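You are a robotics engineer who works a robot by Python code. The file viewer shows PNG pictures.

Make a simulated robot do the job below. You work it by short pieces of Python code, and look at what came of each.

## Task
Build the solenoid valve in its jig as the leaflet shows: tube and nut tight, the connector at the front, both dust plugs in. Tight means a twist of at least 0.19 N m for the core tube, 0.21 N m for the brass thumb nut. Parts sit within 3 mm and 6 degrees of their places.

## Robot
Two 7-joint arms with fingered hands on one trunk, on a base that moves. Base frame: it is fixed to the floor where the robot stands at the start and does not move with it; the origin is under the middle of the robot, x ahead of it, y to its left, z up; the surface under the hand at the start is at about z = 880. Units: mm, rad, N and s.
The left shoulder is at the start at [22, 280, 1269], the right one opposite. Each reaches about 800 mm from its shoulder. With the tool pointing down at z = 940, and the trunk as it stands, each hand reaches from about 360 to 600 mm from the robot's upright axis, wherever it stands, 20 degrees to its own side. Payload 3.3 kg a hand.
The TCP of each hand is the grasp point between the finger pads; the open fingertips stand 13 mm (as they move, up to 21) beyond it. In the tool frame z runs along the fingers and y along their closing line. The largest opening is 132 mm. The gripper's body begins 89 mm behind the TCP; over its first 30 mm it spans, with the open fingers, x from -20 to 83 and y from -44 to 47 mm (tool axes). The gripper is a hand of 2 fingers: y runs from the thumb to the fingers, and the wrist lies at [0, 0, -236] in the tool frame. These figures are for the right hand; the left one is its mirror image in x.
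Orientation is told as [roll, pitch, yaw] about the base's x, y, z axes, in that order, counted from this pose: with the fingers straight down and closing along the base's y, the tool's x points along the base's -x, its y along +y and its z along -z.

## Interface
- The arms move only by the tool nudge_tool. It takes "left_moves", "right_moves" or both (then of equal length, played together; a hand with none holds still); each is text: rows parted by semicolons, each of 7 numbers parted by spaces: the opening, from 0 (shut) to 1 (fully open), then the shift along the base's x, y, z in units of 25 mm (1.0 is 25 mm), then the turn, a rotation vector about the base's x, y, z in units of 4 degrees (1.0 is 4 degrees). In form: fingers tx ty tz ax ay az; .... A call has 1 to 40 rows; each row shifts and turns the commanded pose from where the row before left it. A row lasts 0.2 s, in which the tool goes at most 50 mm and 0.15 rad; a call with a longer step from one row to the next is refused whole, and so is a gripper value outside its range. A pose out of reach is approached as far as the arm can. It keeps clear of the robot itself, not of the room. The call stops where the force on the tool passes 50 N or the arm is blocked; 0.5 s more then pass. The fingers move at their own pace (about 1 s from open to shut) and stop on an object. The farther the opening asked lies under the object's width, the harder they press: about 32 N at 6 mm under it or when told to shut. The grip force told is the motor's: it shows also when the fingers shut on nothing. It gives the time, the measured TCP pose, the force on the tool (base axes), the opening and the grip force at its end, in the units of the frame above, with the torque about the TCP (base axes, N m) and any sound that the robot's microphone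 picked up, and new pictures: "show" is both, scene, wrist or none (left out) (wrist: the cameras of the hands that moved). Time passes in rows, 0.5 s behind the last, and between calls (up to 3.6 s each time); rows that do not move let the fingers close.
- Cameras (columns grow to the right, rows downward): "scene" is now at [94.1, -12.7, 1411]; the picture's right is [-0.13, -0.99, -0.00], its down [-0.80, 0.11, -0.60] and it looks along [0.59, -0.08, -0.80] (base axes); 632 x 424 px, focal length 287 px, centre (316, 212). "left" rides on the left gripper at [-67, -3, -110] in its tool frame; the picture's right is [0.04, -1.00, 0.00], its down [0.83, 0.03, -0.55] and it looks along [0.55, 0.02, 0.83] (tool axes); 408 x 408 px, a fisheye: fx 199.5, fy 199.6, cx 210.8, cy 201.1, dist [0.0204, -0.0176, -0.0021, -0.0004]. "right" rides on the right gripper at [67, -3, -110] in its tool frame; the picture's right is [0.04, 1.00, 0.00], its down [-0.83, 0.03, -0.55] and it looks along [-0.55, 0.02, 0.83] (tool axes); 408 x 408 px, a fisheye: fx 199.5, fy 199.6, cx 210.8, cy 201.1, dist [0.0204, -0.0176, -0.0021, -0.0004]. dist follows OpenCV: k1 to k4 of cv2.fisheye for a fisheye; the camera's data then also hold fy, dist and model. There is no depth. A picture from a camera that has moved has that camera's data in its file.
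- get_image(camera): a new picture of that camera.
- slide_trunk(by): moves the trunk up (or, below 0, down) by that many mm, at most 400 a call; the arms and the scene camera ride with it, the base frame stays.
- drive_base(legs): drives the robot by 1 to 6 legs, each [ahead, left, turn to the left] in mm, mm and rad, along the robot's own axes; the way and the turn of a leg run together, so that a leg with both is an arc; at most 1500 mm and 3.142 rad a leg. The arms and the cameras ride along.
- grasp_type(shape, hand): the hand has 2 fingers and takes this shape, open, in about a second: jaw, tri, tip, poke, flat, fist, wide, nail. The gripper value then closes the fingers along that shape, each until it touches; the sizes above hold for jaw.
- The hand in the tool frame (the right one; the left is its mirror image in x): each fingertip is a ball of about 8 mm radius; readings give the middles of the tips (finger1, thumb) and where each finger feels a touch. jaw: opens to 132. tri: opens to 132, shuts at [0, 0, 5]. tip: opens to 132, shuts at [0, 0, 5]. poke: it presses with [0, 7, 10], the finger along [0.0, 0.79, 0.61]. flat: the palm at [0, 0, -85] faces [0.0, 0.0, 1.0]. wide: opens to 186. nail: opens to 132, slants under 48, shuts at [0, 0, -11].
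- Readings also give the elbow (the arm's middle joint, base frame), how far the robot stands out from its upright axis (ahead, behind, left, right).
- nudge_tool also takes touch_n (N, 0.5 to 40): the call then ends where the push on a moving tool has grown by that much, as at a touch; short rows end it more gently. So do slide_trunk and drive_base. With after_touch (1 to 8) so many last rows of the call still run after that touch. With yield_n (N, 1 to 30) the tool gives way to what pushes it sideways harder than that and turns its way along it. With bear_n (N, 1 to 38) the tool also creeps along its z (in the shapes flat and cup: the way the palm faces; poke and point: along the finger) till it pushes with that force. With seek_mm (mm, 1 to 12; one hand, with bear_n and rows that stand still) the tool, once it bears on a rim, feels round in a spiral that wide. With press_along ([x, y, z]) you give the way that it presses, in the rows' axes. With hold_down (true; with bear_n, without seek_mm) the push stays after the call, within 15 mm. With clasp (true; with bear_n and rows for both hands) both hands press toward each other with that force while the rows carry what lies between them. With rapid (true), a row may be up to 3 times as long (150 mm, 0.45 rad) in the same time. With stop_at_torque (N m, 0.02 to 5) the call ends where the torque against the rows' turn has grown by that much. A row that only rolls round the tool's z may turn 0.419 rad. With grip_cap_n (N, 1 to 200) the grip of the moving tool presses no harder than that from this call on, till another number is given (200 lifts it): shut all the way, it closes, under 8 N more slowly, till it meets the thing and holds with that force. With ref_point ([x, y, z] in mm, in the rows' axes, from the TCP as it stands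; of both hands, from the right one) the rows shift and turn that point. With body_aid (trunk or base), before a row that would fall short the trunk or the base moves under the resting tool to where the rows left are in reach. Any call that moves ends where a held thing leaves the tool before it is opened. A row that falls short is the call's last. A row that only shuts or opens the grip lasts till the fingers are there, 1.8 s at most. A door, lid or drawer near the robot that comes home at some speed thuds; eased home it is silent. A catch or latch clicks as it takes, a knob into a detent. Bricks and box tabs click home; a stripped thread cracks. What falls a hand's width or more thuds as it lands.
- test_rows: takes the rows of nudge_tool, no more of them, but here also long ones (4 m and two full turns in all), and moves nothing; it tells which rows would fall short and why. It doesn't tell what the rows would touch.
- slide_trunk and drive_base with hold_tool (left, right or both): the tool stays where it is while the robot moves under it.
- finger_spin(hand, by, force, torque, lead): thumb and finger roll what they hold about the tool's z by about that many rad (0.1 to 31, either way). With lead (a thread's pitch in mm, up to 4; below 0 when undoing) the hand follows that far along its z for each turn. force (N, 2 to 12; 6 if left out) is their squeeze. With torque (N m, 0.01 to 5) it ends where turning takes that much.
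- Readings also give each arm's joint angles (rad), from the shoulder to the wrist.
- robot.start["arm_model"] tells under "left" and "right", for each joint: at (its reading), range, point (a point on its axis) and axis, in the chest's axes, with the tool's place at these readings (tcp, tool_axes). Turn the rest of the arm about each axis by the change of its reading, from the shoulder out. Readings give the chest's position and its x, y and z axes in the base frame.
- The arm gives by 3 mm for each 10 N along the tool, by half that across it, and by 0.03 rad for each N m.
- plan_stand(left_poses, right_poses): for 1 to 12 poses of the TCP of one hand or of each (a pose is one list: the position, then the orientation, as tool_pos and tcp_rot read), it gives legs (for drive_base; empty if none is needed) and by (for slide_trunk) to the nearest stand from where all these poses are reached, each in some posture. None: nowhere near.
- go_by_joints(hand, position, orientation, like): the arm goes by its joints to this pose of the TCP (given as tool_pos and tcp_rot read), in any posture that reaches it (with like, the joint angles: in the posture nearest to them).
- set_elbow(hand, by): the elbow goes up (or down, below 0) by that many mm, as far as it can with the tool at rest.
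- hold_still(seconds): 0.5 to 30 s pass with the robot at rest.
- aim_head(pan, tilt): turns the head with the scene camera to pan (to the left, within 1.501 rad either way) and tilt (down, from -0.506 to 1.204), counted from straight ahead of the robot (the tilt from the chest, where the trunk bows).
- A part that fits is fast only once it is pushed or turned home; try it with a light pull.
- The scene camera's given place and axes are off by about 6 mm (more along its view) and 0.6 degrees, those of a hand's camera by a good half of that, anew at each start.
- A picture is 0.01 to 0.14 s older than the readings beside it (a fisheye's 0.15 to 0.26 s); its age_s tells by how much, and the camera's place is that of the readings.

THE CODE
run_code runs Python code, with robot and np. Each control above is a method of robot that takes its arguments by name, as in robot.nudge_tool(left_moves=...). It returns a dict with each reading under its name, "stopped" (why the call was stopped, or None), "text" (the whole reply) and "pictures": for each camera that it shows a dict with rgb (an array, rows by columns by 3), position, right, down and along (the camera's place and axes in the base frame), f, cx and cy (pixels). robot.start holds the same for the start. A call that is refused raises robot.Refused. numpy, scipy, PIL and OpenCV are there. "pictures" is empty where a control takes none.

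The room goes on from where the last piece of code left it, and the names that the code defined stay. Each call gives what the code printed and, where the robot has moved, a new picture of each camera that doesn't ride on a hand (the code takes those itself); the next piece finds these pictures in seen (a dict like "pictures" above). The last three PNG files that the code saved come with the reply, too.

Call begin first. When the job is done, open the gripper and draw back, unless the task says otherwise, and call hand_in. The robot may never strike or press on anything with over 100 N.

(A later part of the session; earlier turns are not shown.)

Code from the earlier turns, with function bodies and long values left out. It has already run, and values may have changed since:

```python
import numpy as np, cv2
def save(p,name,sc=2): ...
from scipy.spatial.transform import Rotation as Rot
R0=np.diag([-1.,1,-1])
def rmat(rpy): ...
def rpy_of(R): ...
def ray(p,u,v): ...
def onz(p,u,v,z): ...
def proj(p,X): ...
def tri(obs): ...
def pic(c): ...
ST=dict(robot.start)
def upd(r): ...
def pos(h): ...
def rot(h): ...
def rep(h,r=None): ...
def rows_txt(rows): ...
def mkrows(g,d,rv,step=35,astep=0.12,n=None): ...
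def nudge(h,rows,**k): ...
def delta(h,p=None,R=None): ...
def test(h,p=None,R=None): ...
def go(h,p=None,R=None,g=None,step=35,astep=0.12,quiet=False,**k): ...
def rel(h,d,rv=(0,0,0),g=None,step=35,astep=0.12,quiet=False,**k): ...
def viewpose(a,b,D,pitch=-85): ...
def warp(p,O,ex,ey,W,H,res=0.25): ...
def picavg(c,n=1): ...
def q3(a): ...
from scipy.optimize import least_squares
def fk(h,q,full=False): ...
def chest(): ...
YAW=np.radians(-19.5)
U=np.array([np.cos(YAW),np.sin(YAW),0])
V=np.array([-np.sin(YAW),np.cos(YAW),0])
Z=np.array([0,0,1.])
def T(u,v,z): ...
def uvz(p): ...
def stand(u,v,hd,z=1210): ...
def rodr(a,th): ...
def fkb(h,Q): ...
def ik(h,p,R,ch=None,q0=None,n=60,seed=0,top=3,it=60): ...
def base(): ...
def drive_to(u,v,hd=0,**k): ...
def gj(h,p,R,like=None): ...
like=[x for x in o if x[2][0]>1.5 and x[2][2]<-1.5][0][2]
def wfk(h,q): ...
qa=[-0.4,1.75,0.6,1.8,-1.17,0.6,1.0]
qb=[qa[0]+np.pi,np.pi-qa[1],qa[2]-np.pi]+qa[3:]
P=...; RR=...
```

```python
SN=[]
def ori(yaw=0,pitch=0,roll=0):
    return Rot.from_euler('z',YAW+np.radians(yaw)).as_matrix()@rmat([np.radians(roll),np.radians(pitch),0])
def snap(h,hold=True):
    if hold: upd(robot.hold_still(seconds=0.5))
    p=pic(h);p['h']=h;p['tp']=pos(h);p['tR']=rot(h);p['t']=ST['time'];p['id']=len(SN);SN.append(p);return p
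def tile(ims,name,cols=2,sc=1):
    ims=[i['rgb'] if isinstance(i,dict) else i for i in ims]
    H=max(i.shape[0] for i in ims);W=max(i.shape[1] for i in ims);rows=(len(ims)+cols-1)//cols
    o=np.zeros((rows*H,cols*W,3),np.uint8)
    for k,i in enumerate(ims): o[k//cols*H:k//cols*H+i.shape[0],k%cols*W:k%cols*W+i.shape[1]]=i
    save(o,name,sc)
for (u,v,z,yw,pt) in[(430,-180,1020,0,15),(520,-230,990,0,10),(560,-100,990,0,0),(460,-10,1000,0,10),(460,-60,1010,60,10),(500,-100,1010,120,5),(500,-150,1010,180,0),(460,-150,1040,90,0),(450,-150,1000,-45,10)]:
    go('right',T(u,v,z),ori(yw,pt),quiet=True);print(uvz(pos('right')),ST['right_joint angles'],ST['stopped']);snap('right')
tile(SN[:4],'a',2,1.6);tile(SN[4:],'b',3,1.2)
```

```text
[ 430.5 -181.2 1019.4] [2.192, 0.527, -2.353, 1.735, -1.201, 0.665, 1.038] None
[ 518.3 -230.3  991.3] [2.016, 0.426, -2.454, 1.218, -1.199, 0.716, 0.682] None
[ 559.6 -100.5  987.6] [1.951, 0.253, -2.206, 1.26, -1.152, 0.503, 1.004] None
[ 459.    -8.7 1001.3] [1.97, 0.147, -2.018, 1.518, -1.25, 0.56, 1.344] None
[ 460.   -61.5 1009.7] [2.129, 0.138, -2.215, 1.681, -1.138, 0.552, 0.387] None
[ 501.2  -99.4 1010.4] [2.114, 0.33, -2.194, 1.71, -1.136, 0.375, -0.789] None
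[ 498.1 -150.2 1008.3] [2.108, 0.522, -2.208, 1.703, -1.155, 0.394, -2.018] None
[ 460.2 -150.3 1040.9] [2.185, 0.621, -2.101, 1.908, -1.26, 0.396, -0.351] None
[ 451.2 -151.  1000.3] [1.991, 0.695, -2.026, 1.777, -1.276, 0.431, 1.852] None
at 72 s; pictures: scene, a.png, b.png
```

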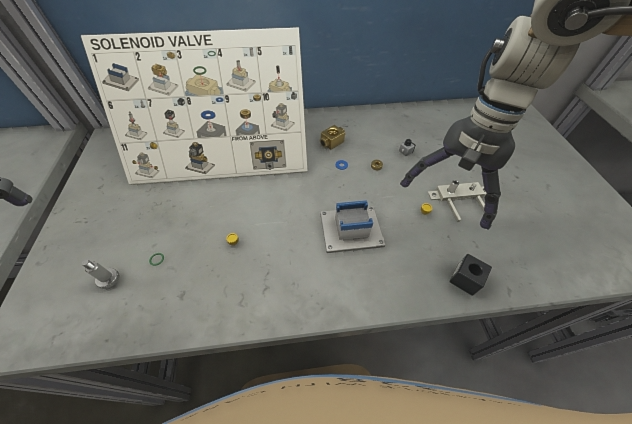

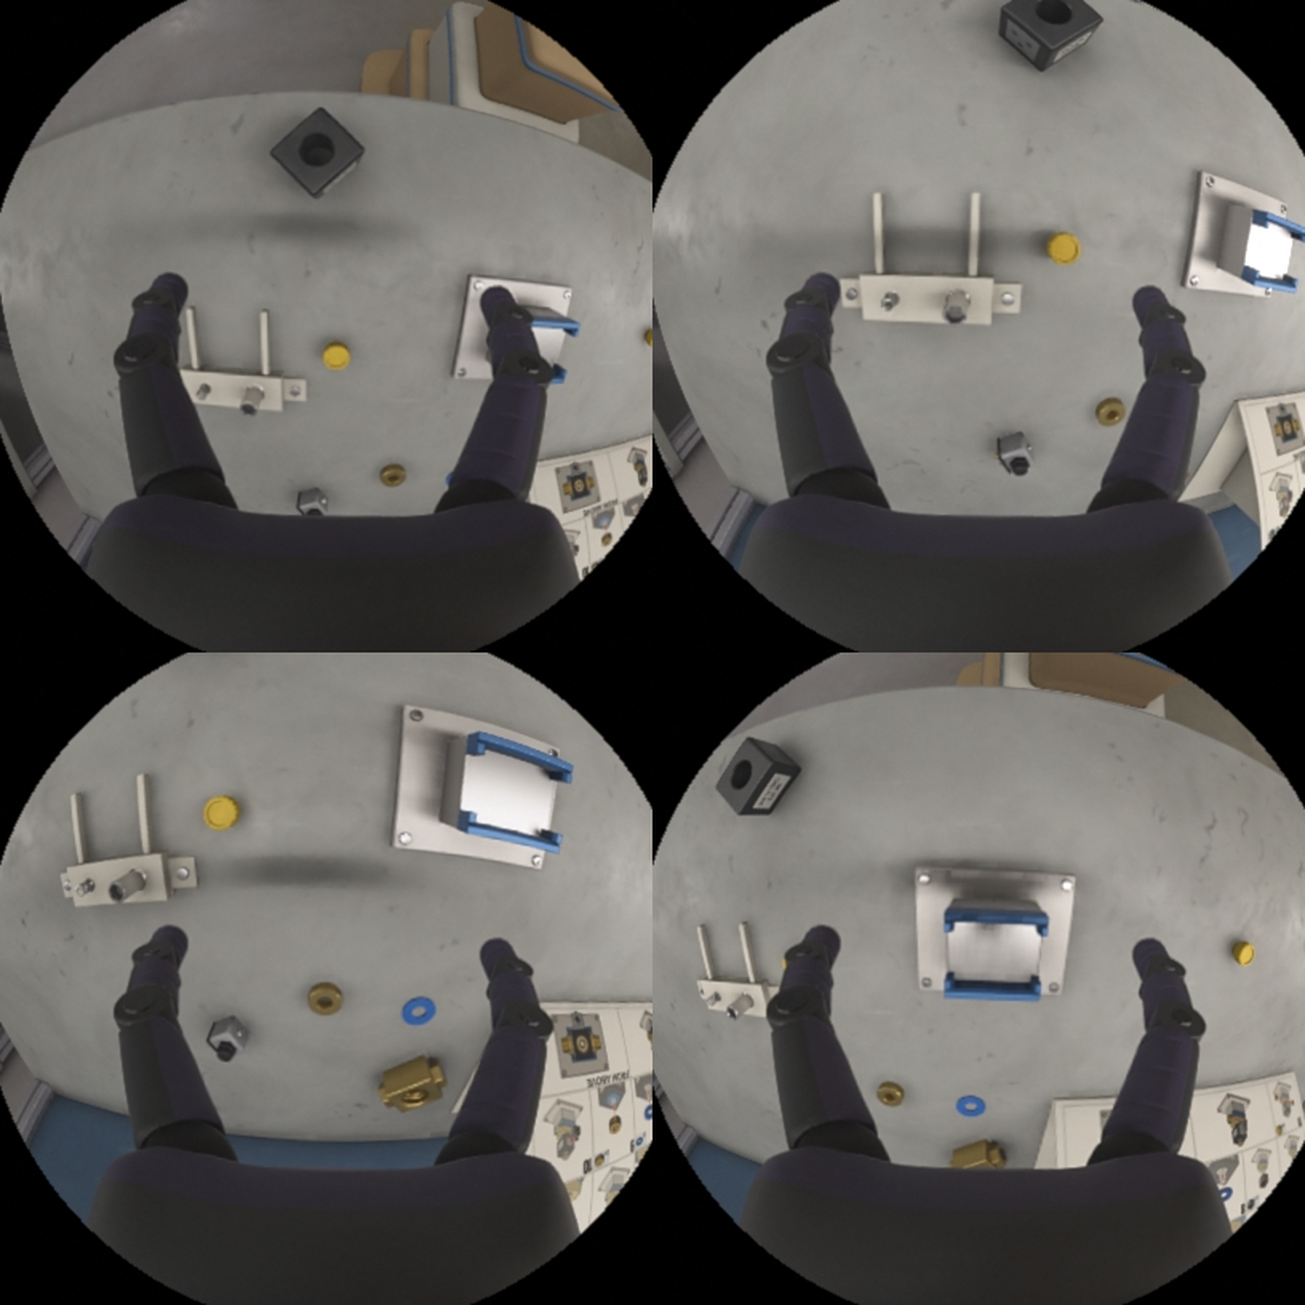

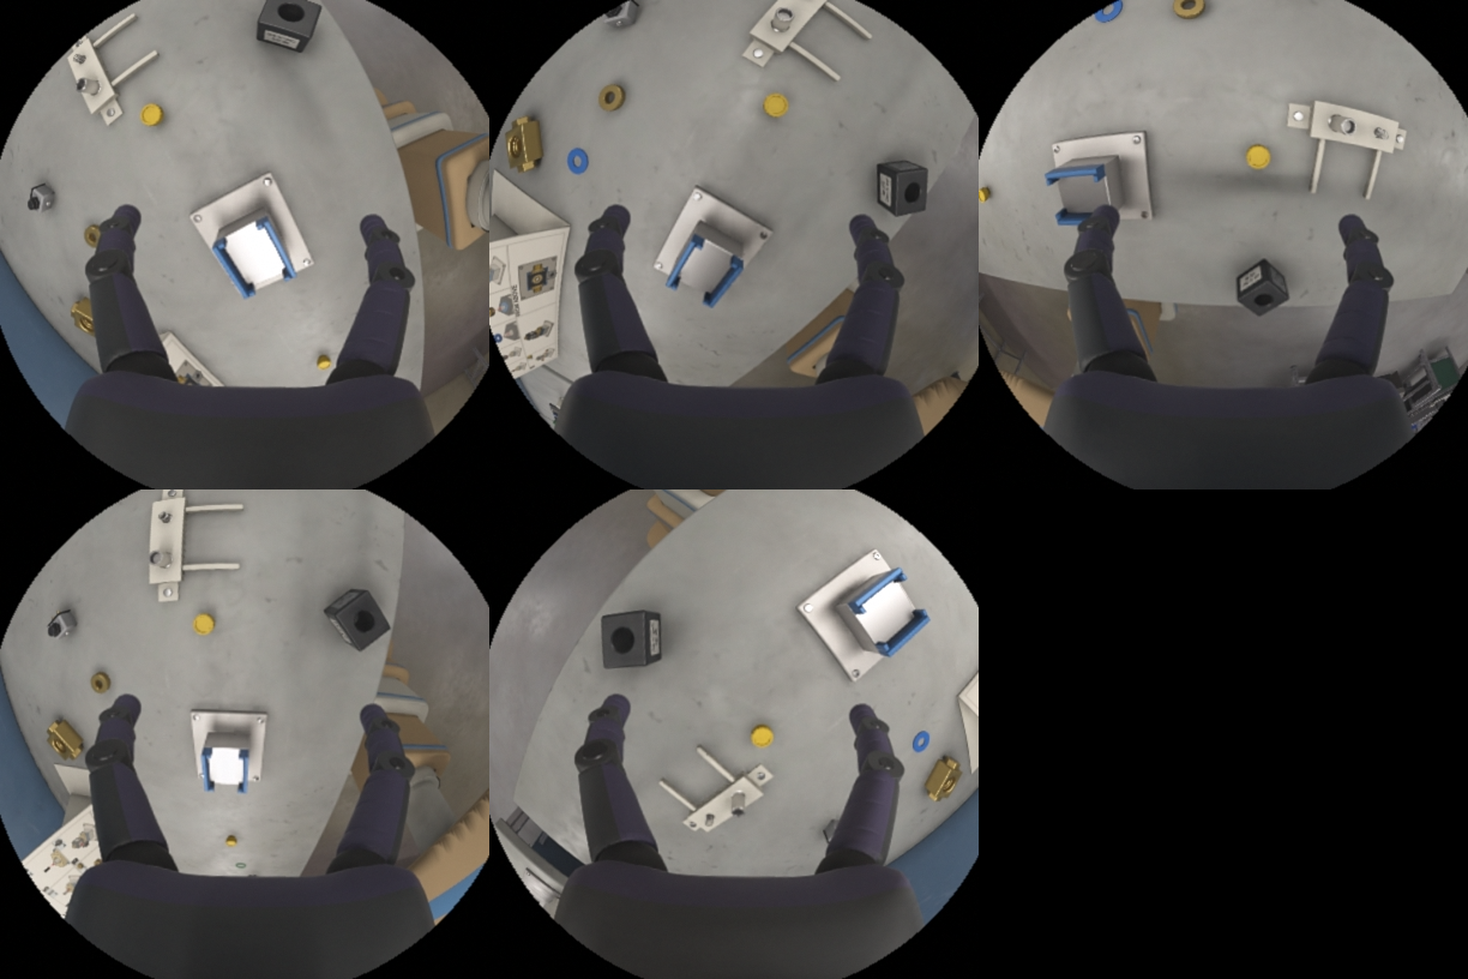

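```python
CAL={'left':np.zeros(6),'right':np.zeros(6)};ZT=879.
def cor(p,c=None,extra=None):
    c=CAL[p['h']] if c is None else c
    if extra is None: extra=p.get('ex',np.zeros(6))
    c=c+extra
    B=np.stack([p['right'],p['down'],p['along']],1);u_,s_,vt=np.linalg.svd(B);B=u_@vt
    B2=B@Rot.from_rotvec(c[3:]/1000).as_matrix()
    q=dict(p);q['position']=p['position']+B@c[:3];q['right'],q['down'],q['along']=B2.T;return q
def ortho(p,u0,u1,v0,v1,z,res=0.5,img=None,interp=cv2.INTER_CUBIC):
    # picture up = +u, picture right = -v
    vs,us=np.meshgrid(np.arange(v1,v0,-res),np.arange(u1,u0,-res))
    X=us[...,None]*U+vs[...,None]*V+z*Z
    uv=proj(p,X).astype(np.float32)
    return cv2.remap(p['rgb'] if img is None else img,uv[...,0],uv[...,1],interp)
def tablemask(p):
    im=cv2.GaussianBlur(p['rgb'],(0,0),0.8).astype(float);g=im.mean(2)
    med=np.median(g[60:200,120:300]);bg=cv2.medianBlur(g.astype(np.uint8),31).astype(float)
    ch=im/(g[...,None]+1);c0=np.median(ch[60:200,120:300].reshape(-1,3),0)
    m=(np.abs(ch-c0).max(2)<0.045)&(g>0.6*med)&(g<bg*1.13)&(g>bg*0.72)
    return cv2.erode(m.astype(np.uint8),np.ones((7,7),np.uint8))*255
def matches(ps,box,res=1.0,P=40,S=10,thr=0.75):
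    u0,u1,v0,v1=box;ims=[]
    for p in ps:
        q=cor(p);g=ortho(q,*box,ZT,res,img=p['rgb'].astype(np.float32).mean(2));m=ortho(q,*box,ZT,res,img=tablemask(p),interp=cv2.INTER_NEAREST)>0
        g=np.log(g.clip(5));g=cv2.GaussianBlur(g,(0,0),1.2)-cv2.GaussianBlur(g,(0,0),5)
        ims.append((q,g.astype(np.float32),m))
    tracks=[];H,W=ims[0][1].shape
    for y in range(S,H-P-S,P//2):
        for x in range(S,W-P-S,P//2):
            ok=[i for i,(q,g,m) in enumerate(ims) if m[y-3:y+P+3,x-3:x+P+3].mean()>0.995]
            if len(ok)<2: continue
            Xc=T(u1-(y+P/2)*res,v1-(x+P/2)*res,ZT)
            ok=[i for i in ok if np.linalg.norm(ims[i][0]['position']-Xc)<380]
            if len(ok)<2: continue
            ok.sort(key=lambda i:np.linalg.norm(ims[i][0]['position']-Xc))
            tp=ims[ok[0]][1][y:y+P,x:x+P];tr=[(ok[0],proj(ims[ok[0]][0],Xc))]
            e=np.linalg.eigvalsh(np.cov(np.stack([a.ravel() for a in np.gradient(tp)])))
            if e[0]<0.25*e[1]: continue
            for i in ok[1:]:
                c=cv2.matchTemplate(ims[i][1][y-S:y+P+S,x-S:x+P+S],tp,cv2.TM_CCOEFF_NORMED)
                _,mx,_,(a,b)=cv2.minMaxLoc(c)
                if mx<thr or not(0<a<2*S and 0<b<2*S): continue
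                dx=a-S+0.5*(c[b,a-1]-c[b,a+1])/(c[b,a-1]-2*mx+c[b,a+1]);dy=b-S+0.5*(c[b-1,a]-c[b+1,a])/(c[b-1,a]-2*mx+c[b+1,a])
                tr.append((i,proj(ims[i][0],Xc-dy*res*U-dx*res*V)))
            if len(tr)>1: tracks.append(tr)
    return tracks
def camdirs(p,uv):
    q=dict(p);q['right'],q['down'],q['along']=np.eye(3);return np.array([ray(q,*a) for a in uv])
def bundle(ps,tracks,sp=0.4,sr=1.5,hands=('right',),fixz=False):
    global ZT
    ti=np.array([k for k,t in enumerate(tracks) for o in t]);ii=np.array([o[0] for t in tracks for o in t]);D=camdirs(ps[0],[o[1] for t in tracks for o in t])
    n=len(ps);nh=len(hands);cnt=np.bincount(ti)
    def f(x,raw=False):
        z=ZT if fixz else x[6*nh];X=np.zeros((len(ii),3))
        for i,p in enumerate(ps):
            c=x[6*hands.index(p['h']):][:6] if p['h'] in hands else CAL[p['h']]
            q=cor(p,c,x[6*nh+1+6*i:][:6]);s=ii==i
            d=D[s]@np.stack([q['right'],q['down'],q['along']]);X[s]=q['position']+d*((z-q['position'][2])/d[:,2])[:,None]
        M=np.stack([np.bincount(ti,X[:,k])/cnt for k in(0,1)],1);r=X[:,:2]-M[ti]
        if raw: return r
        r=r/0.35;r=r/np.sqrt(1+(r**2).sum(1,keepdims=True)/4)**0.8
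        return np.r_[r.ravel()*0.6,(x[6*nh+1:].reshape(-1,6)/np.array([sp]*3+[sr]*3)).ravel(),(x[:6*nh].reshape(-1,6)/np.array([4]*3+[8]*3)).ravel(),(x[6*nh]-ZT)/20]
    x0=np.r_[np.concatenate([CAL[h] for h in hands]),ZT,np.zeros(6*n)]
    r=least_squares(f,x0);x=r.x;sd=np.sqrt(np.diag(np.linalg.inv(r.jac.T@r.jac)))
    for k,h in enumerate(hands): CAL[h]=x[6*k:6*k+6].copy()
    if not fixz: ZT=x[6*nh]
    for i,p in enumerate(ps): p['ex']=x[6*nh+1+6*i:][:6].copy()
    print('n',len(ii),'cal',x[:6*nh+1].round(2).tolist(),'sd',sd[:6*nh+1].round(2).tolist(),'med res',np.median(np.linalg.norm(f(x,True),axis=1)).round(2))
    return x
for it in range(3):
    tr=matches(SN,(300,760,-420,260),S=10 if it==0 else 5);x=bundle(SN,tr)
print(np.array([p['ex'] for p in SN]))
```

```text
n 354 cal [0.64, 3.61, 1.62, 1.15, 4.36, -2.01, 878.41] sd [0.25, 0.99, 1.81, 0.9, 1.28, 2.14, 2.16] med res 0.16
n 354 cal [0.54, 3.56, 1.39, 0.66, 4.68, -1.98, 878.56] sd [0.25, 0.99, 1.82, 0.88, 1.27, 2.14, 2.17] med res 0.15
n 354 cal [0.55, 3.54, 1.44, 0.67, 4.67, -1.97, 878.49] sd [0.25, 0.99, 1.82, 0.88, 1.27, 2.14, 2.17] med res 0.15
[[ 0.2 -0.3 -0.1  1.6 -0.1  1.3]
 [ 0.5  0.2 -0.6 -0.5  1.9 -0.2]
 [-0.1  0.2 -0.2 -0.6 -0.1 -0.7]
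 [ 0.  -0.2  0.2  1.1 -0.3  0.5]
 [ 0.1 -0.   0.5  0.3  0.8  0.3]
 [-0.5  0.  -0.  -1.  -1.1 -1.3]
 [ 0.2  0.1 -0.4  0.1 -0.1 -1. ]
 [ 0.1 -0.4  0.2  0.3  0.7  0.3]
 [-0.4  0.4  0.4 -1.3 -1.4  0.7]]
at 72 s; pictures: none, as the robot has not moved
```

```python
for (u,v,z,yw,pt,rl) in[(470,-230,975,0,-25,0),(480,-120,975,0,0,30),(470,-60,985,90,-30,0),(440,-10,985,0,-30,0),(620,-50,960,0,-20,0),(640,-170,950,0,-15,0)]:
    o=ik('right',T(u,v,z),ori(yw,pt,rl),q0=ST['right_joint angles'])[0];print(o)
    if o[0]>2: continue
    go('right',T(u,v,z),ori(yw,pt,rl),quiet=True);print(uvz(pos('right')),ST['right_joint angles'],ST['stopped']);snap('right')
tile(SN[9:],'a',3,1.2)
```

```text
(0.0, 0.26, [1.97, 1.11, -2.08, 2.25, -1.14, -0.36, 1.07], [100.0, -461.0, 1303.0])
[ 469.4 -230.6  974.2] [2.054, 1.093, -2.175, 2.274, -1.101, -0.351, 1.093] None
(0.0, 0.55, [1.8, 0.92, -1.97, 1.72, -0.92, 0.45, 0.9], [158.0, -445.0, 1290.0])
[ 480.  -118.7  975.9] [1.848, 0.922, -2.028, 1.754, -0.881, 0.454, 0.935] None
(0.0, 0.6, [1.83, 0.82, -1.97, 1.85, -0.85, 0.36, -0.46], [183.0, -432.0, 1299.0])
[469.6 -60.9 984.4] [1.958, 0.787, -2.169, 1.885, -0.693, 0.377, -0.389] None
(0.0, 0.17, [2.13, 0.01, -2.16, 2.34, -1.11, -0.38, 2.24], [296.0, -241.0, 1395.0])
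[440.2 -10.7 983.4] [2.059, 0.045, -2.087, 2.346, -1.213, -0.393, 2.243] None
(0.0, 0.43, [1.8, 0.23, -2.06, 1.32, -1.03, -0.0, 1.13], [302.0, -310.0, 1311.0])
[620.2 -48.7 962.4] [1.892, 0.192, -2.203, 1.379, -0.935, 0.072, 1.227] None
(0.0, 0.43, [1.76, 0.42, -2.09, 1.09, -1.04, 0.17, 0.75], [275.0, -356.0, 1294.0])
[ 640.  -170.1  947.3] [1.806, 0.405, -2.185, 1.141, -0.974, 0.216, 0.815] None
at 88 s; pictures: scene, a.png
```

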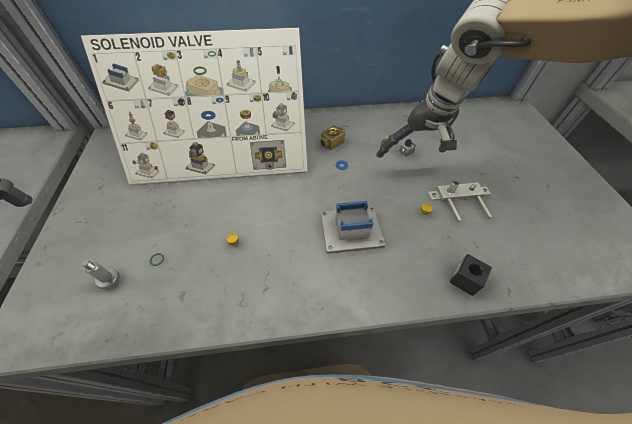

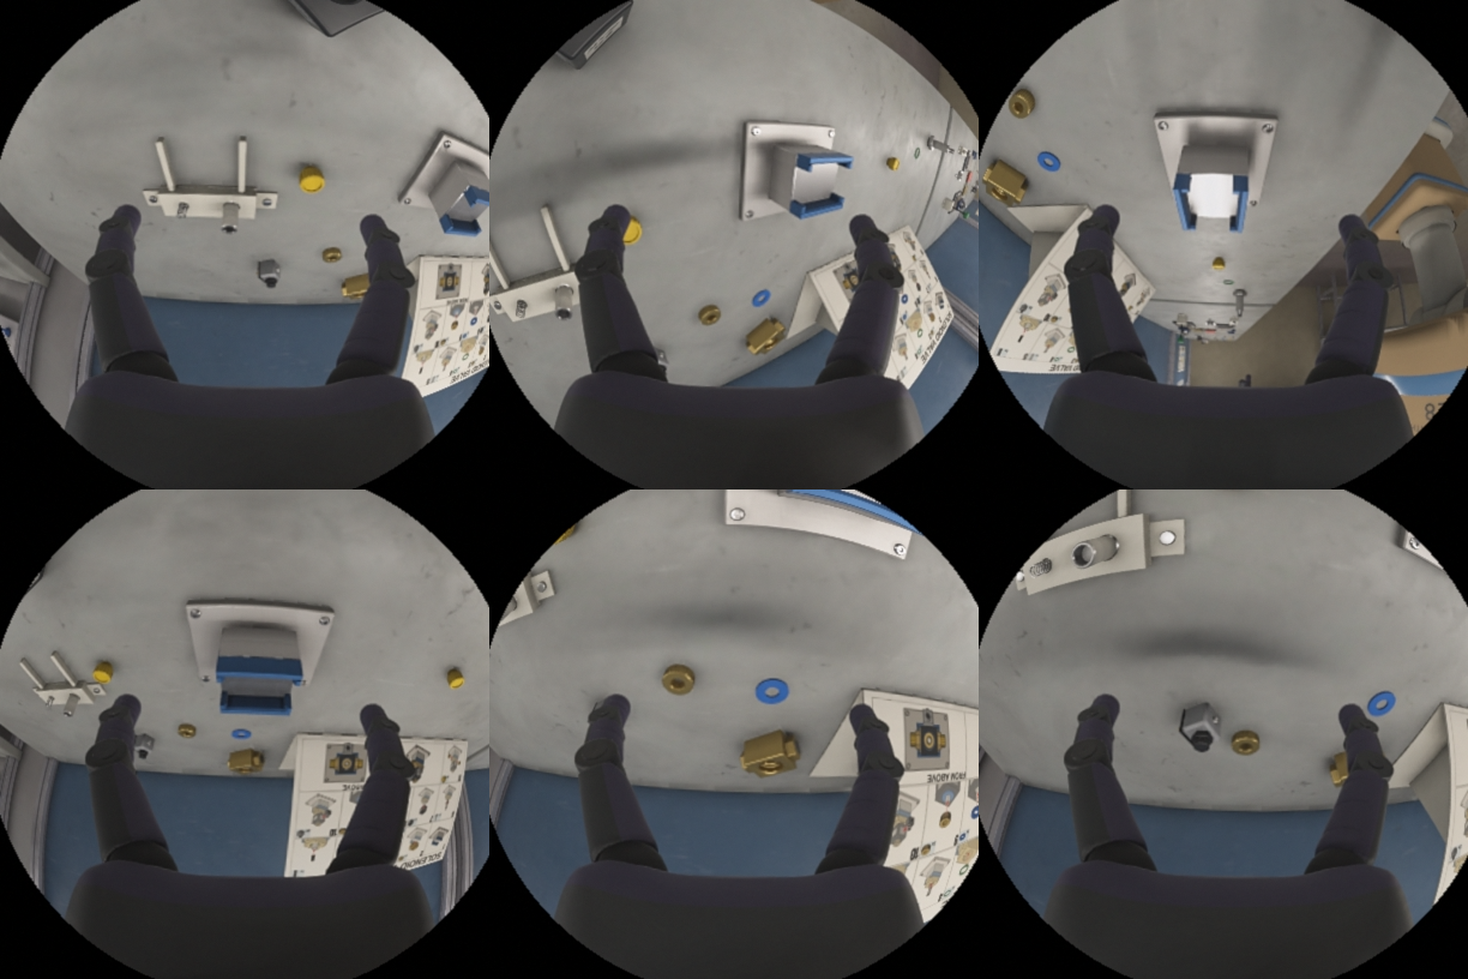

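```python
for it in range(2):
    tr=matches(SN,(300,800,-420,260),S=5);x=bundle(SN,tr)
def view(p,X,half=40,N=400,raw=False):
    q=p if (raw or 'h' not in p) else cor(p);X=np.array(X,float)
    a=X-q['position'];D=np.linalg.norm(a);a/=D
    up=Z if abs(a[2])<0.96 else U
    r=np.cross(a,up);r/=np.linalg.norm(r);d=np.cross(a,r);f=D*(N/2)/half
    xs,ys=np.meshgrid((np.arange(N)-N/2)/f,(np.arange(N)-N/2)/f)
    P=q['position']+100*(a+xs[...,None]*r+ys[...,None]*d);uv=proj(q,P).astype(np.float32)
    return dict(position=q['position'],right=r,down=d,along=a,f=f,cx=N/2,cy=N/2,rgb=cv2.remap(q['rgb'],uv[...,0],uv[...,1],cv2.INTER_CUBIC),id=p.get('id',-1))
def poly(vw,P,col=(255,0,0),closed=True):
    uv=proj(vw,np.array(P));cv2.polylines(vw['rgb'],[np.round(uv*16).astype(np.int32)],closed,col,1,cv2.LINE_AA,4)
def circ(c,r,ax=Z,n=48):
    ax=np.array(ax,float);e1=np.cross(ax,U if abs(ax@U)<0.9 else V);e1/=np.linalg.norm(e1);e2=np.cross(ax,e1);t=np.linspace(0,2*np.pi,n,endpoint=False)
    return np.array(c)+r*(np.cos(t)[:,None]*e1+np.sin(t)[:,None]*e2)
def rect(c,a,b,yw=0):
    R=Rot.from_euler('z',np.radians(yw)).as_matrix();e1,e2=R@U,R@V
    return np.array([np.array(c)+s*a/2*e1+t*b/2*e2 for s,t in[(1,1),(1,-1),(-1,-1),(-1,1)]])
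VW=[]
def show(ps,X,name,half=40,N=400,cols=3,draw=None,gain=1):
    global VW
    VW=[view(SN[p] if isinstance(p,int) else p,X,half,N) for p in ps]
    for vw in VW:
        if gain!=1: vw['rgb']=(255*(vw['rgb']/255.)**(1/gain)).astype(np.uint8)
        if draw: draw(vw)
        cv2.putText(vw['rgb'],str(vw['id']),(3,14),0,0.5,(255,255,0),1)
    tile(VW,name,min(cols,len(VW)));SH[name]=(VW,min(cols,len(VW)),N);return VW
SH={}
def pt(name,x,y):
    vs,cols,N=SH[name];return (vs[int(y//N)*cols+int(x//N)],x%N,y%N)
def tr3(name,*xy):
    X,e=tri([pt(name,*a) for a in xy]);print(uvz(X),'err',np.array(e).ravel());return X
show([2,3,4,10,11,12],T(487,0,910),'a',65,450)
show([2,5,13,10,12,8],T(768,-3,895),'b',45,450);
```

```text
n 357 cal [0.46, 4.29, -0.74, -0.36, 5.01, -1.62, 881.02] sd [0.22, 0.37, 0.41, 0.81, 0.9, 1.1, 0.55] med res 0.15
n 353 cal [0.45, 4.35, -0.7, -0.07, 5.18, -1.92, 881.0] sd [0.22, 0.36, 0.41, 0.81, 0.9, 1.1, 0.54] med res 0.15
at 88 s; pictures: a.png, b.png
```

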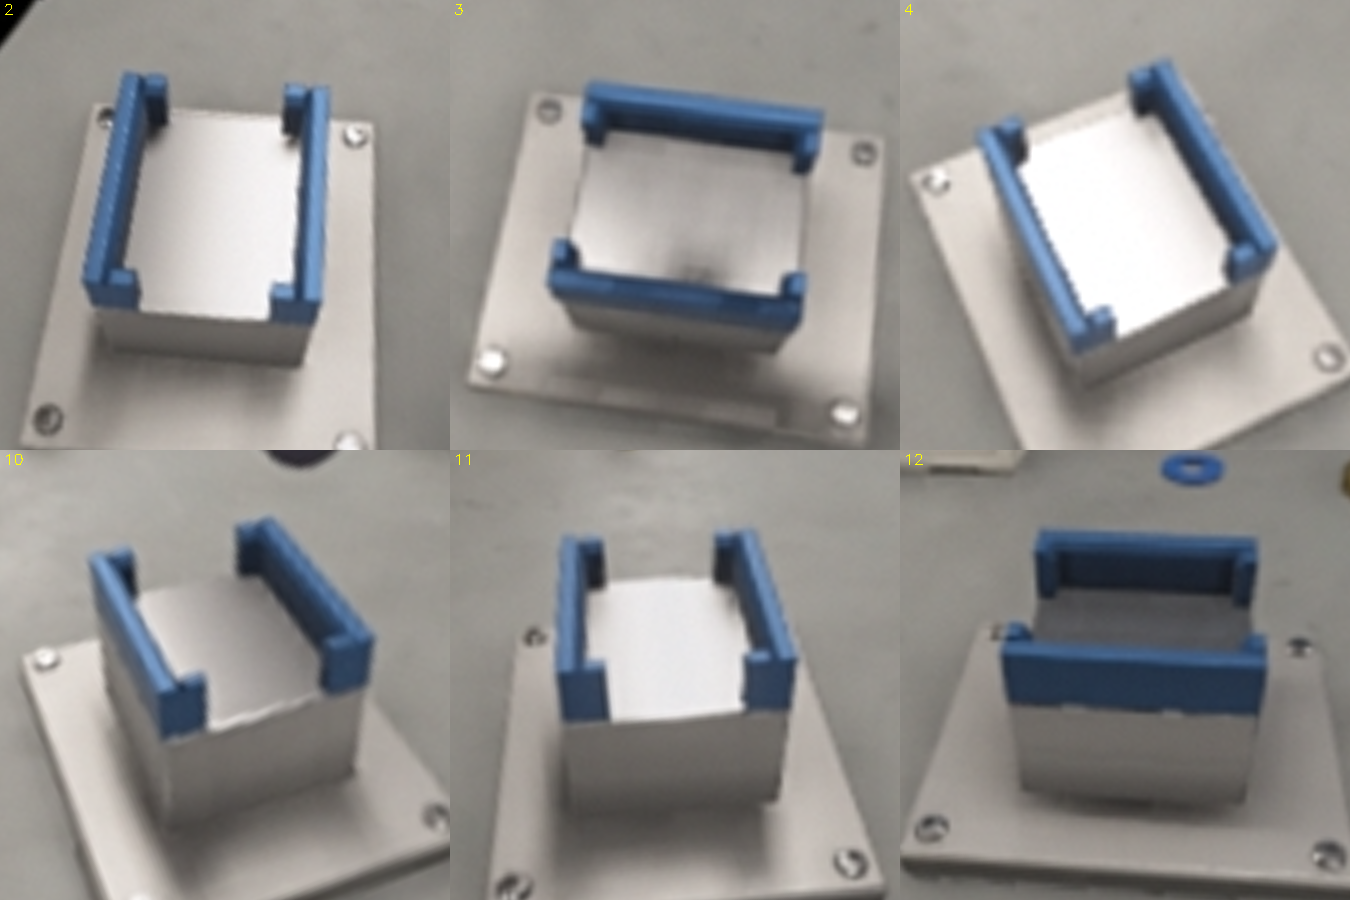

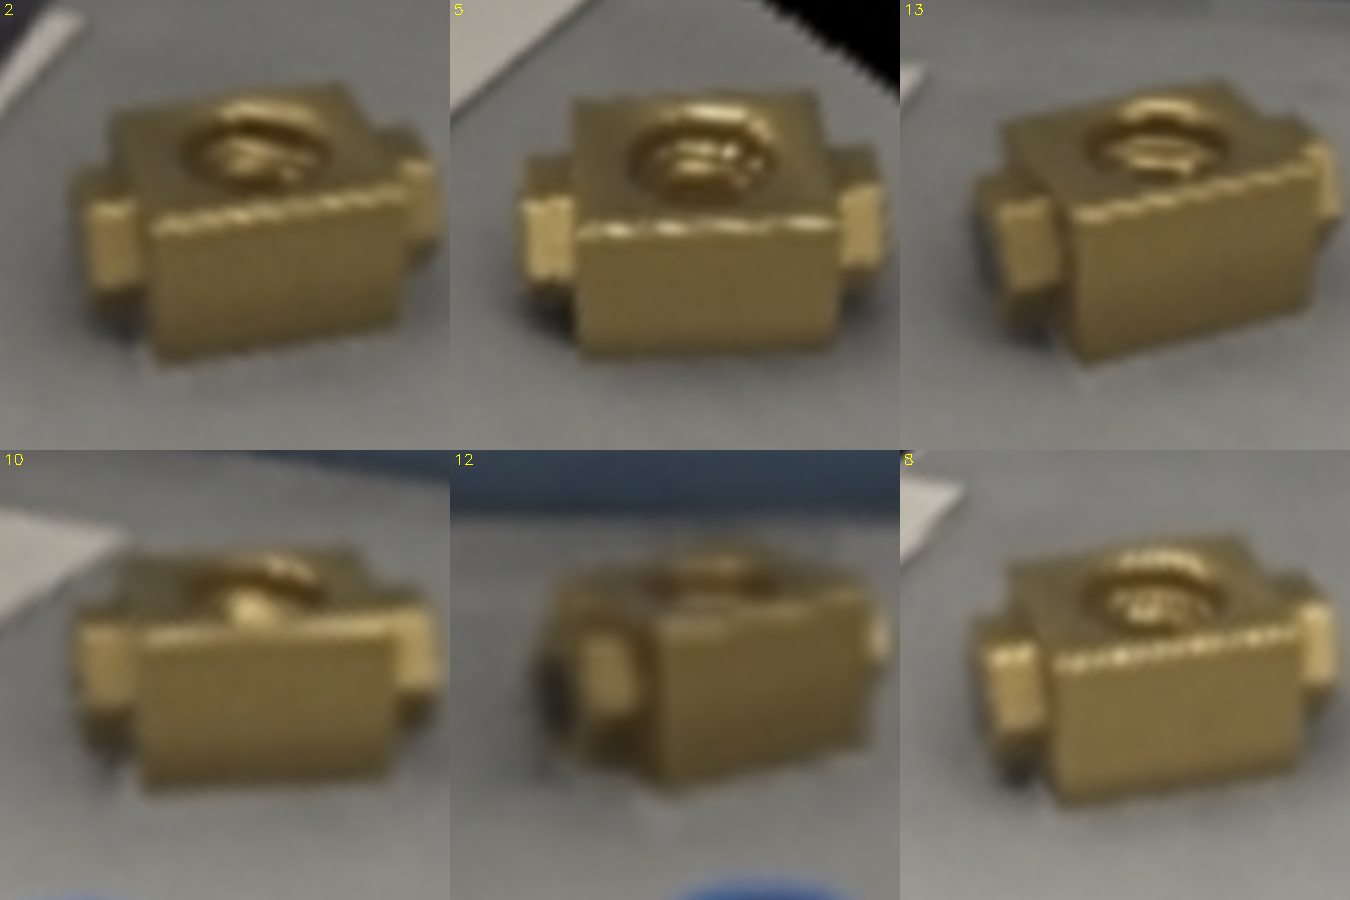

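```python
J=[tr3('a',(125,73),(548,275),(562,536),(1002,647),(90,555),(978,130)),
tr3('a',(330,88),(588,82),(752,531),(1039,529),(272,518),(1167,59)),
tr3('a',(322,297),(824,110),(797,657),(1258,538),(375,638),(1278,246)),
tr3('a',(83,280),(803,307),(557,670),(1267,656),(160,697),(1075,338))]
print('floor');tr3('a',(565,722),(1258,713),(165,738));tr3('a',(790,710),(366,682))
print('body')
B=[tr3('b',(152,228),(576,232),(1074,214),(143,635),(668,622),(1057,662)),
tr3('b',(108,112),(571,98),(1000,124),(120,555),(555,570),(1008,565)),
tr3('b',(340,82),(817,91),(1226,79),(358,547),(1243,535)),
tr3('b',(405,188),(843,220),(1320,167),(402,620),(868,595),(1305,628)),
tr3('b',(160,366),(582,360),(1086,365),(143,797),(668,798),(1060,807))]
```

```text
[457.7  26.4 942.6] err [ 0.4 -0.3 -0.1  5.8  2.1 -1.3 -0.5  0.8  1.  -1.7  1.9  0.9]
[512.6  26.9 941.4] err [-0.9  0.8 -0.2 -0.5  1.2 -2.2  0.   1.2 -0.6  0.6  0.4  0.2]
[512.1 -35.2 942.2] err [-1.2  4.7 -0.1  2.1  1.4 -1.  -1.9 -0.6 -1.2 -1.3  1.3 -1.4]
[457.8 -35.1 942.5] err [ 2.3  1.3  1.9  9.6  3.4 -1.2  2.2  5.1  3.2 -6.7  1.1 -3.4]
floor
[457.6 -34.5 926.3] err [ 0.7 -1.5  0.  -0.3 -0.6  1.8]
[511.7 -35.4 926.8] err [ 0.5 -3.1  0.1  3. ]
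body
[734.7  -1.7 916.7] err [ 1.5 -1.9 -1.4  0.2  6.7 -0.2 -5.  -2.  -4.2  2.2  2.8  1.5]
[768.2  21.2 916.3] err [ 1.8 -0.1 -1.1  4.   3.3 -4.9 -3.   1.  -2.9  2.3  1.2 -2.3]
[798.1 -18.1 914.5] err [ 5.5 -0.1 -0.8  1.5 -2.3  0.3 -1.7  0.5 -1.  -2. ]
[766.  -40.4 913.7] err [ 3.8  1.7  0.7 -0.3 -1.9 -2.3 -4.1  4.9 -2.6 -5.1  3.1  1.6]
[736.3  -1.4 882.6] err [-0.6  0.8  2.   2.1 -2.   2.1  0.6 -2.9 -5.  -5.2  4.1  4.2]
at 88 s; pictures: none, as the robot has not moved
```

```python
JC=np.array([485.0,-4.2])
go('right',T(480,-200,1080),ori(60))
q0=ST['right_joint angles']
for st in[(110,200,35),(110,160,30),(110,120,30),(110,160,40)]:
    print(st)
    for nm,p,R in[('body',T(767,-10,910),ori(128)),('bodyup',T(740,-30,1020),ori(128)),('jig',T(485,-4,960),ori(90)),('jigup',T(485,-4,1060),ori(90)),('plunger',T(555,-240,930),ori(0))]:
        print('  ',nm,ik('right',p,R,stand(*st,z=1257),q0=q0)[0])
```

```text
right t 90.6 pos [385.2, -350.0, 1082.3] rot [-0.001, -0.002, 0.706] F [0.1, 0.3, 0.5] T [0.02, 0.03, -0.02] w 132.0 gf 0.0 stop None
(110, 200, 35)
   body (0.0, 0.27, [1.69, 0.84, -2.2, 0.86, -1.19, 0.41, -1.55], [518.0, -250.0, 1267.0])
   bodyup (0.0, 0.07, [2.14, 0.95, -2.39, 1.17, -1.39, 0.42, -1.5], [481.0, -285.0, 1341.0])
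   jig (41.1, 0.0, [2.24, 1.35, -2.29, 2.51, -1.42, 0.01, 0.26], [411.0, -360.0, 1297.0])
   jigup (56.2, 0.0, [2.89, 1.26, -2.43, 2.51, -1.47, 0.53, 0.28], [378.0, -361.0, 1355.0])
   plunger (0.0, 0.43, [0.82, 2.02, -1.35, 1.88, -1.03, 0.15, 0.55], [266.0, -395.0, 1333.0])
(110, 160, 30)
   body (0.0, 0.19, [1.61, 0.48, -2.38, 0.54, -1.13, 0.68, -1.51], [509.0, -222.0, 1249.0])
   bodyup (0.0, 0.14, [2.01, 0.67, -2.37, 0.99, -1.32, 0.56, -1.45], [476.0, -277.0, 1342.0])
   jig (0.0, 0.04, [2.1, 0.98, -2.23, 2.47, -1.22, 0.02, 0.35], [427.0, -352.0, 1335.0])
   jigup (0.0, 0.01, [2.53, 0.97, -2.23, 2.5, -1.28, 0.45, 0.37], [382.0, -358.0, 1400.0])
   plunger (0.0, 0.17, [0.95, 1.79, -1.2, 1.93, -1.3, 0.04, 0.69], [252.0, -446.0, 1289.0])
(110, 120, 30)
   body (0.0, 0.07, [1.59, 0.36, -2.5, 0.48, -1.06, 0.8, -1.38], [501.0, -228.0, 1244.0])
   bodyup (0.0, 0.16, [1.97, 0.57, -2.37, 0.95, -1.3, 0.61, -1.38], [475.0, -287.0, 1342.0])
   jig (0.0, 0.11, [2.05, 0.81, -2.19, 2.41, -1.16, 0.04, 0.45], [442.0, -350.0, 1346.0])
   jigup (0.0, 0.08, [2.45, 0.82, -2.18, 2.43, -1.19, 0.43, 0.47], [394.0, -359.0, 1415.0])
   plunger (0.0, 0.04, [1.26, 1.69, -1.4, 2.01, -1.43, -0.02, 0.84], [258.0, -482.0, 1266.0])
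(110, 160, 40)
   body (0.0, 0.27, [1.73, 0.96, -2.18, 1.05, -1.2, 0.32, -1.42], [523.0, -286.0, 1273.0])
   bodyup (0.0, 0.05, [2.22, 1.05, -2.4, 1.31, -1.42, 0.36, -1.37], [487.0, -319.0, 1341.0])
   jig (68.9, 0.0, [2.23, 1.29, -2.3, 2.51, -1.38, -0.0, 0.46], [450.0, -366.0, 1305.0])
   jigup (79.1, 0.0, [2.82, 1.26, -2.3, 2.51, -1.47, 0.57, 0.48], [414.0, -375.0, 1357.0])
   plunger (0.0, 0.45, [0.87, 2.12, -1.45, 2.03, -0.98, 0.1, 0.67], [272.0, -420.0, 1344.0])
at 91 s; pictures: scene
```

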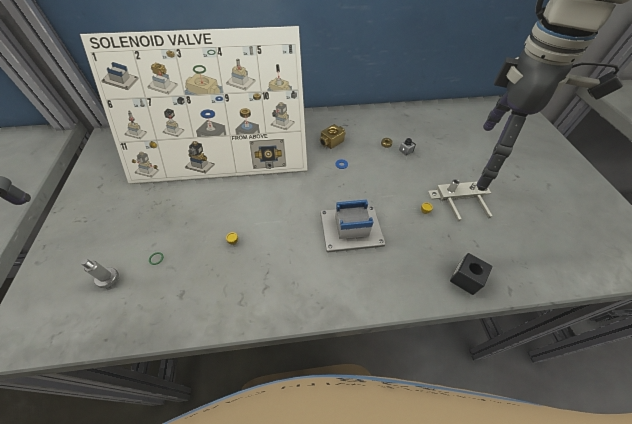

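```python
r=drive_to(110,140,33)
rep('right');print(uvz(pos('right')),uvz(pos('left')),ST['right_joint angles'])
test('right',T(740,-60,1000),ori(128))
```

```text
base [112.3 142. ] 33.5 None
right t 93.7 pos [617.8, -131.9, 1082.5] rot [-0.001, -0.001, 1.281] F [-0.5, -0.2, -0.4] T [0.01, -0.04, 0.0] w 132.0 gf 0.1 stop None
[ 626.4   81.9 1082.5] [ 176.8  636.  1129.2] [2.318, 0.653, -2.215, 1.733, -1.328, 0.527, -0.082]
every row is in reach
right fingertips at the last pose, as now bent (base frame): [[607.0, -326.0, 994.0], [748.0, -279.0, 994.0]]
at 94 s; pictures: scene
```

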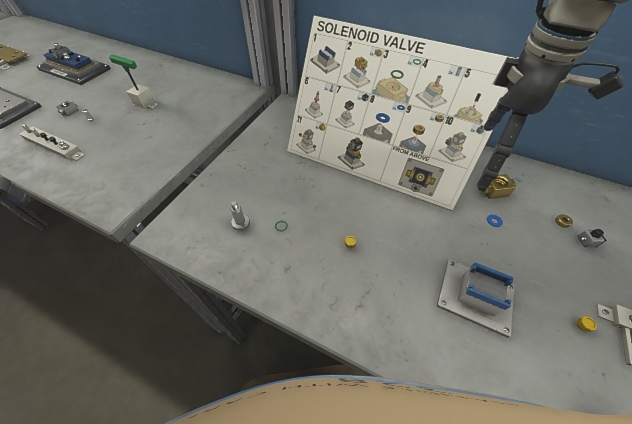

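```python
def reg(p,refs,box=(300,850,-420,260),S=6,verbose=True):
    # registers one new picture to older ones by the bench's texture
    ps=[p]+[SN[i] if isinstance(i,int) else i for i in refs]
    p['ex']=np.zeros(6)
    tr=[t for t in matches(ps,box,S=S) if any(o[0]==0 for o in t)]
    if len(tr)<4: print('reg: few',len(tr));return
    uv=np.array([[o[1] for o in t if o[0]==0][0] for t in tr]);X=np.array([np.mean([onz(cor(ps[o[0]]),*o[1],ZT) for o in t if o[0]!=0],0) for t in tr])
    d=np.array([onz(cor(p),*a,ZT) for a in uv])-X
    print('reg',p['id'],len(tr),'median offset',uvz(np.median(d,0))[:2].round(2).tolist(),'spread',np.median(np.abs(d-np.median(d,0)),0)[:2].round(2).tolist())
    return uv,X
go('right',T(640,-80,1060),ori(100),g=0.6)
go('right',T(730,-90,990),ori(128));a=snap('right')
go('right',T(765,-12,965),ori(128));b=snap('right')
for p in(a,b): reg(p,[2,5,13,14,9,10,1])
tile([a,b],'a',2,1.6)
def drawbody(vw,c=T(766.7,-9.8,0),yw=38,z0=881):
    poly(vw,rect(c+Z*(z0+34),40,50,yw));poly(vw,circ(c+Z*(z0+34),14))
show([a,b,13],T(767,-10,905),'b',45,450,draw=drawbody);
```

```text
right t 95.3 pos [576.8, -287.1, 1059.8] rot [-0.003, 0.001, 1.404] F [0.2, -0.2, 0.6] T [0.01, -0.04, 0.03] w 78.6 gf 0.0 stop None
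right t 97.3 pos [656.8, -328.3, 988.9] rot [0.001, -0.002, 1.893] F [-0.1, -0.4, 0.0] T [0.0, -0.03, 0.0] w 78.5 gf 0.0 stop None
right t 99.6 pos [717.8, -267.8, 965.7] rot [0.001, -0.002, 1.893] F [0.7, 0.3, -0.5] T [0.0, 0.02, 0.0] w 78.5 gf 0.0 stop None
reg 15 15 median offset [-0.48, 0.72] spread [0.3, 0.22]
reg 16 10 median offset [0.64, -1.15] spread [0.16, 0.28]
at 100 s; pictures: scene, a.png, b.png
```

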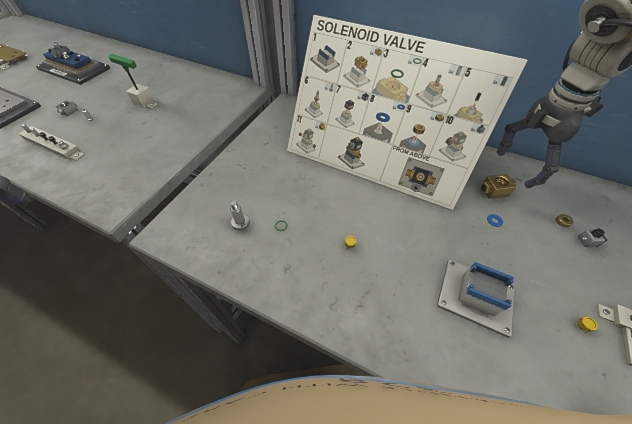

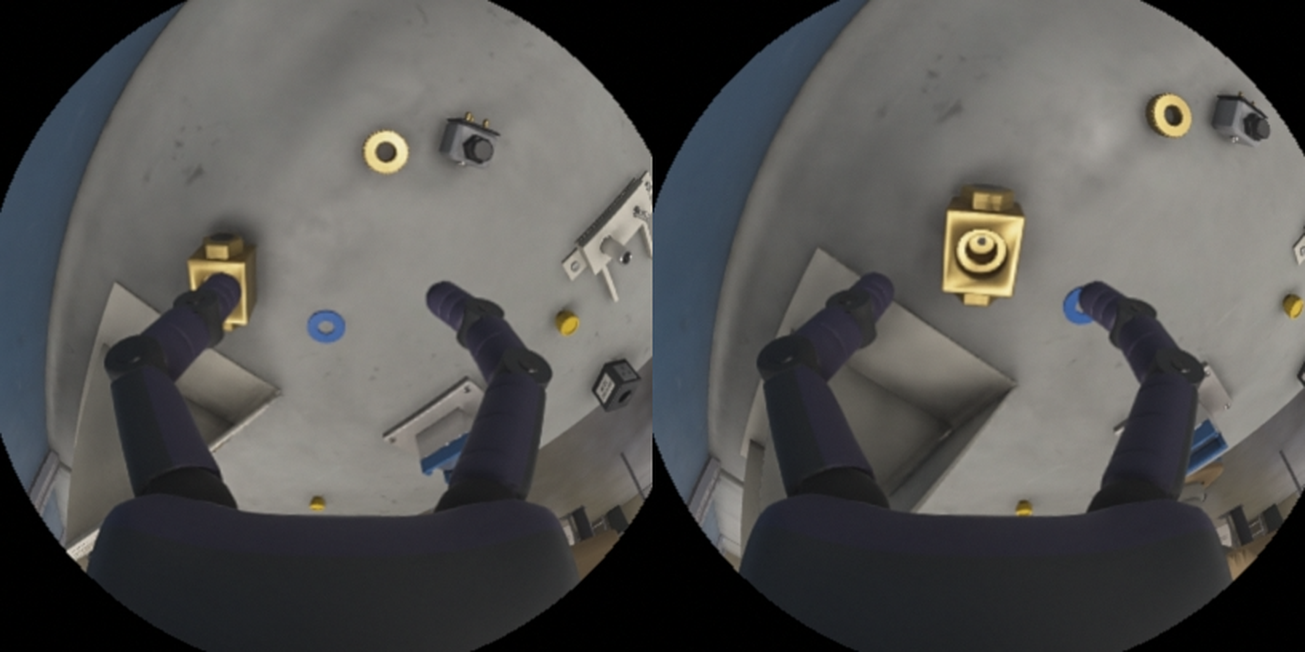

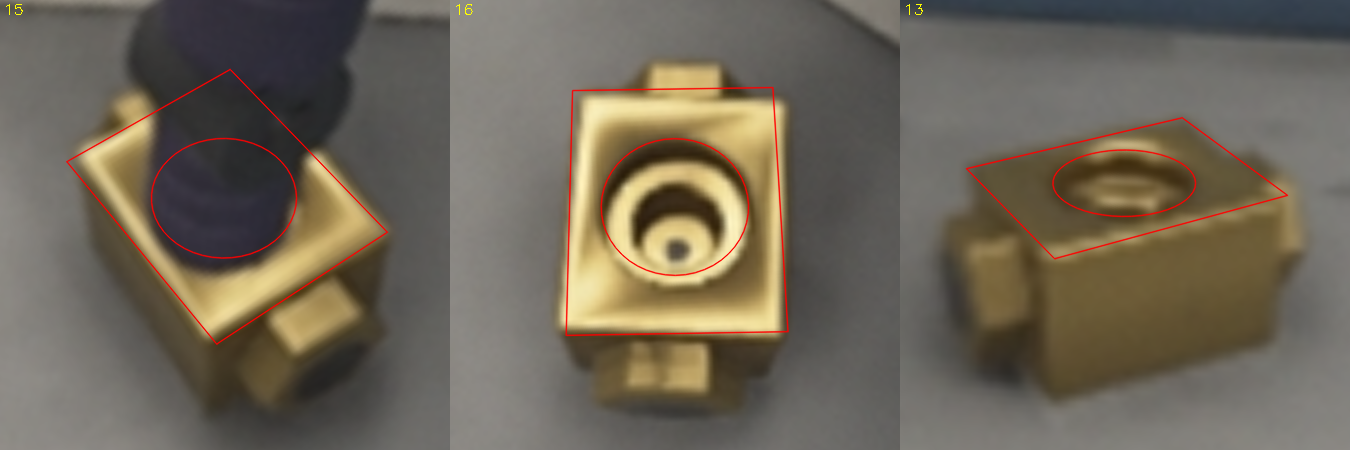

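```python
def hit(name,x,y,z): vw,a,b_=pt(name,x,y);return uvz(onz(vw,a,b_,z))
P=np.array([hit('b',*c,914) for c in[(579,99),(788,101),(785,335),(556,331)]]);print(P,P.mean(0))
for i in range(4): d=P[(i+1)%4]-P[i];print(np.hypot(*d[:2]).round(1),np.degrees(np.arctan2(d[1],d[0])).round(1))
def grip(h,g,**k):
    r=nudge(h,[[g,0,0,0,0,0,0]],**k);print(h,'w',ST[h+'_gripper_width'],'gf',ST[h+'_gripper_force'],'tips',ST[h+'_fingertips'],'F',ST[h+'_ft_force'],r['stopped']);return r
grip('right',42/132);r=grip('right',60/132);print(r['text'])
```

```text
[[737.5  -2.8 914. ]
 [771.1  22.  914. ]
 [797.8 -17.8 914. ]
 [764.2 -42.2 914. ]] [767.7 -10.2 914. ]
41.8 36.4
47.9 -56.1
41.6 -144.0
47.6 124.1
right w 40.1 gf 0.0 tips [[0.2, 28.0, 5.7], [-0.4, -29.5, 5.4]] F [-0.4, -0.6, -0.9] None
right w 59.1 gf 0.0 tips [[0.4, 36.8, 5.1], [-0.2, -38.0, 5.5]] F [-0.1, -0.4, -0.3] None
time: 102.2
left_tool_pos: [379.2, 540.7, 1129.5]
left_tcp_rot: [-0.002, 0.002, 0.445]
left_ft_force: [0.9, -0.6, -0.4]
left_mean force: [0.12, 0.33, -0.05]
left_wrist_torque: [0.0, 0.02, 0.01]
left_gripper_width: 131.8
left_gripper_force: 0.0
left_shape: jaw
left_fingertips: [[0.0, 74.3, 5.2], [-0.1, -75.4, 4.5]]
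left_joint angles: [2.632, 0.853, -2.306, 1.967, -1.466, 0.621, -2.039]
left_elbow: [173.4, 598.5, 1422.9]
right_tool_pos: [717.9, -267.9, 965.3]
right_tcp_rot: [0.001, -0.002, 1.893]
right_ft_force: [-0.1, -0.4, -0.3]
right_mean force: [0.05, -0.09, -0.25]
right_wrist_torque: [0.0, 0.0, 0.01]
right_gripper_width: 59.1
right_gripper_force: 0.0
right_shape: jaw
right_fingertips: [[0.4, 36.8, 5.1], [-0.2, -38.0, 5.5]]
right_joint angles: [1.902, 0.674, -2.37, 0.962, -1.206, 0.539, -1.367]
right_elbow: [508.3, -275.1, 1311.7]
right joints allow a turn about the tool's z of: [4.538, -1.745]
trunk travel left (down, up): [-537.0, 224.0]
robot x, y, heading: [153.2, 96.5, 0.245]
stands out: [538.0, 301.0, 561.0, 578.0]
chest position: [156.3, 95.4, 1254.1]
chest axes: [[0.9711, 0.238, -0.0164], [-0.2381, 0.9712, 0.0002], [0.016, 0.0037, 0.9999]]
head pan, tilt: [-0.133, 0.929]
at 102 s; pictures: scene
```

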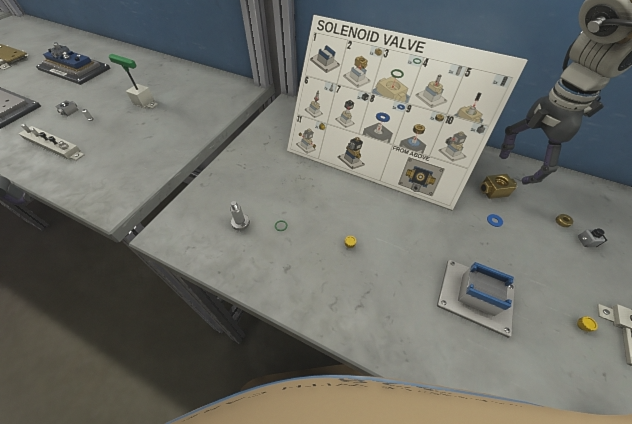

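```python
def fine(h,p,R,n=2,tol=0.5,**k):
    for i in range(n):
        d,rv=delta(h,p,R)
        if np.linalg.norm(d)<tol and np.linalg.norm(rv)<0.005: break
        r=go(h,p,R,quiet=True,**k)
        if r['stopped']: break
    st(h)
def ypr(R): return np.degrees(Rot.from_matrix(Rot.from_euler('z',-YAW).as_matrix()@R@R0).as_euler('xyz'))[::-1]
def st(h): print(h,'t',ST['time'],'uvz',uvz(pos(h)),'ypr',ypr(rot(h)),'F',uvz(ST[h+'_ft_force']),'T',(uvz(ST[h+'_wrist_torque'])*1000).round(),'w',ST[h+'_gripper_width'],'gf',ST[h+'_gripper_force'],ST['stopped'] or '')
Rb=ori(125.2);pb=T(767.5,-10.0,0)+0.7*Rb[:,1]
fine('right',pb+Z*935,Rb)
go('right',pb+Z*912,Rb,step=8,touch_n=4,quiet=True);st('right')
a=snap('right')
r=grip('right',0.2);print([l for l in r['text'].split('\n') if 'touch' in l or 'sound' in l]);st('right')
rel('right',[0,0,30],step=8,quiet=True);st('right')
b=snap('right');print(ST['right_mean force']);tile([a,b],'a',2,1.6)
```

```text
right t 103.5 uvz [766.1 -10.  935. ] ypr [125.    0.5  -0.1] F [0.1 0.3 0.2] T [ -3. -22. -10.] w 59.6 gf 0.1 
right t 104.9 uvz [767.  -11.  910.7] ypr [125.2  -0.1   0.2] F [ 0.1  0.3 -0.2] T [-26.  12.  20.] w 59.6 gf 0.1 
right w 38.7 gf 31.8 tips [[-1.1, 25.9, 4.2], [-0.3, -27.1, 4.2]] F [-0.3, -1.0, -0.2] None
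['right_touch: [[-0.2, 21.7, 3.9], [-0.4, -22.0, 3.6]]']
right t 107.2 uvz [765.8 -11.3 911.2] ypr [125.2  -0.1   0.2] F [ 0.1 -1.  -0.2] T [-16. -16.   0.] w 38.7 gf 31.8 
right t 108.8 uvz [765.9  -8.9 941.8] ypr [125.2  -0.1   0.2] F [ 0.   0.  -4.7] T [ -6. -13.  10.] w 38.7 gf 31.7 
[0.26, -0.23, -4.65]
at 109 s; pictures: scene, a.png
```

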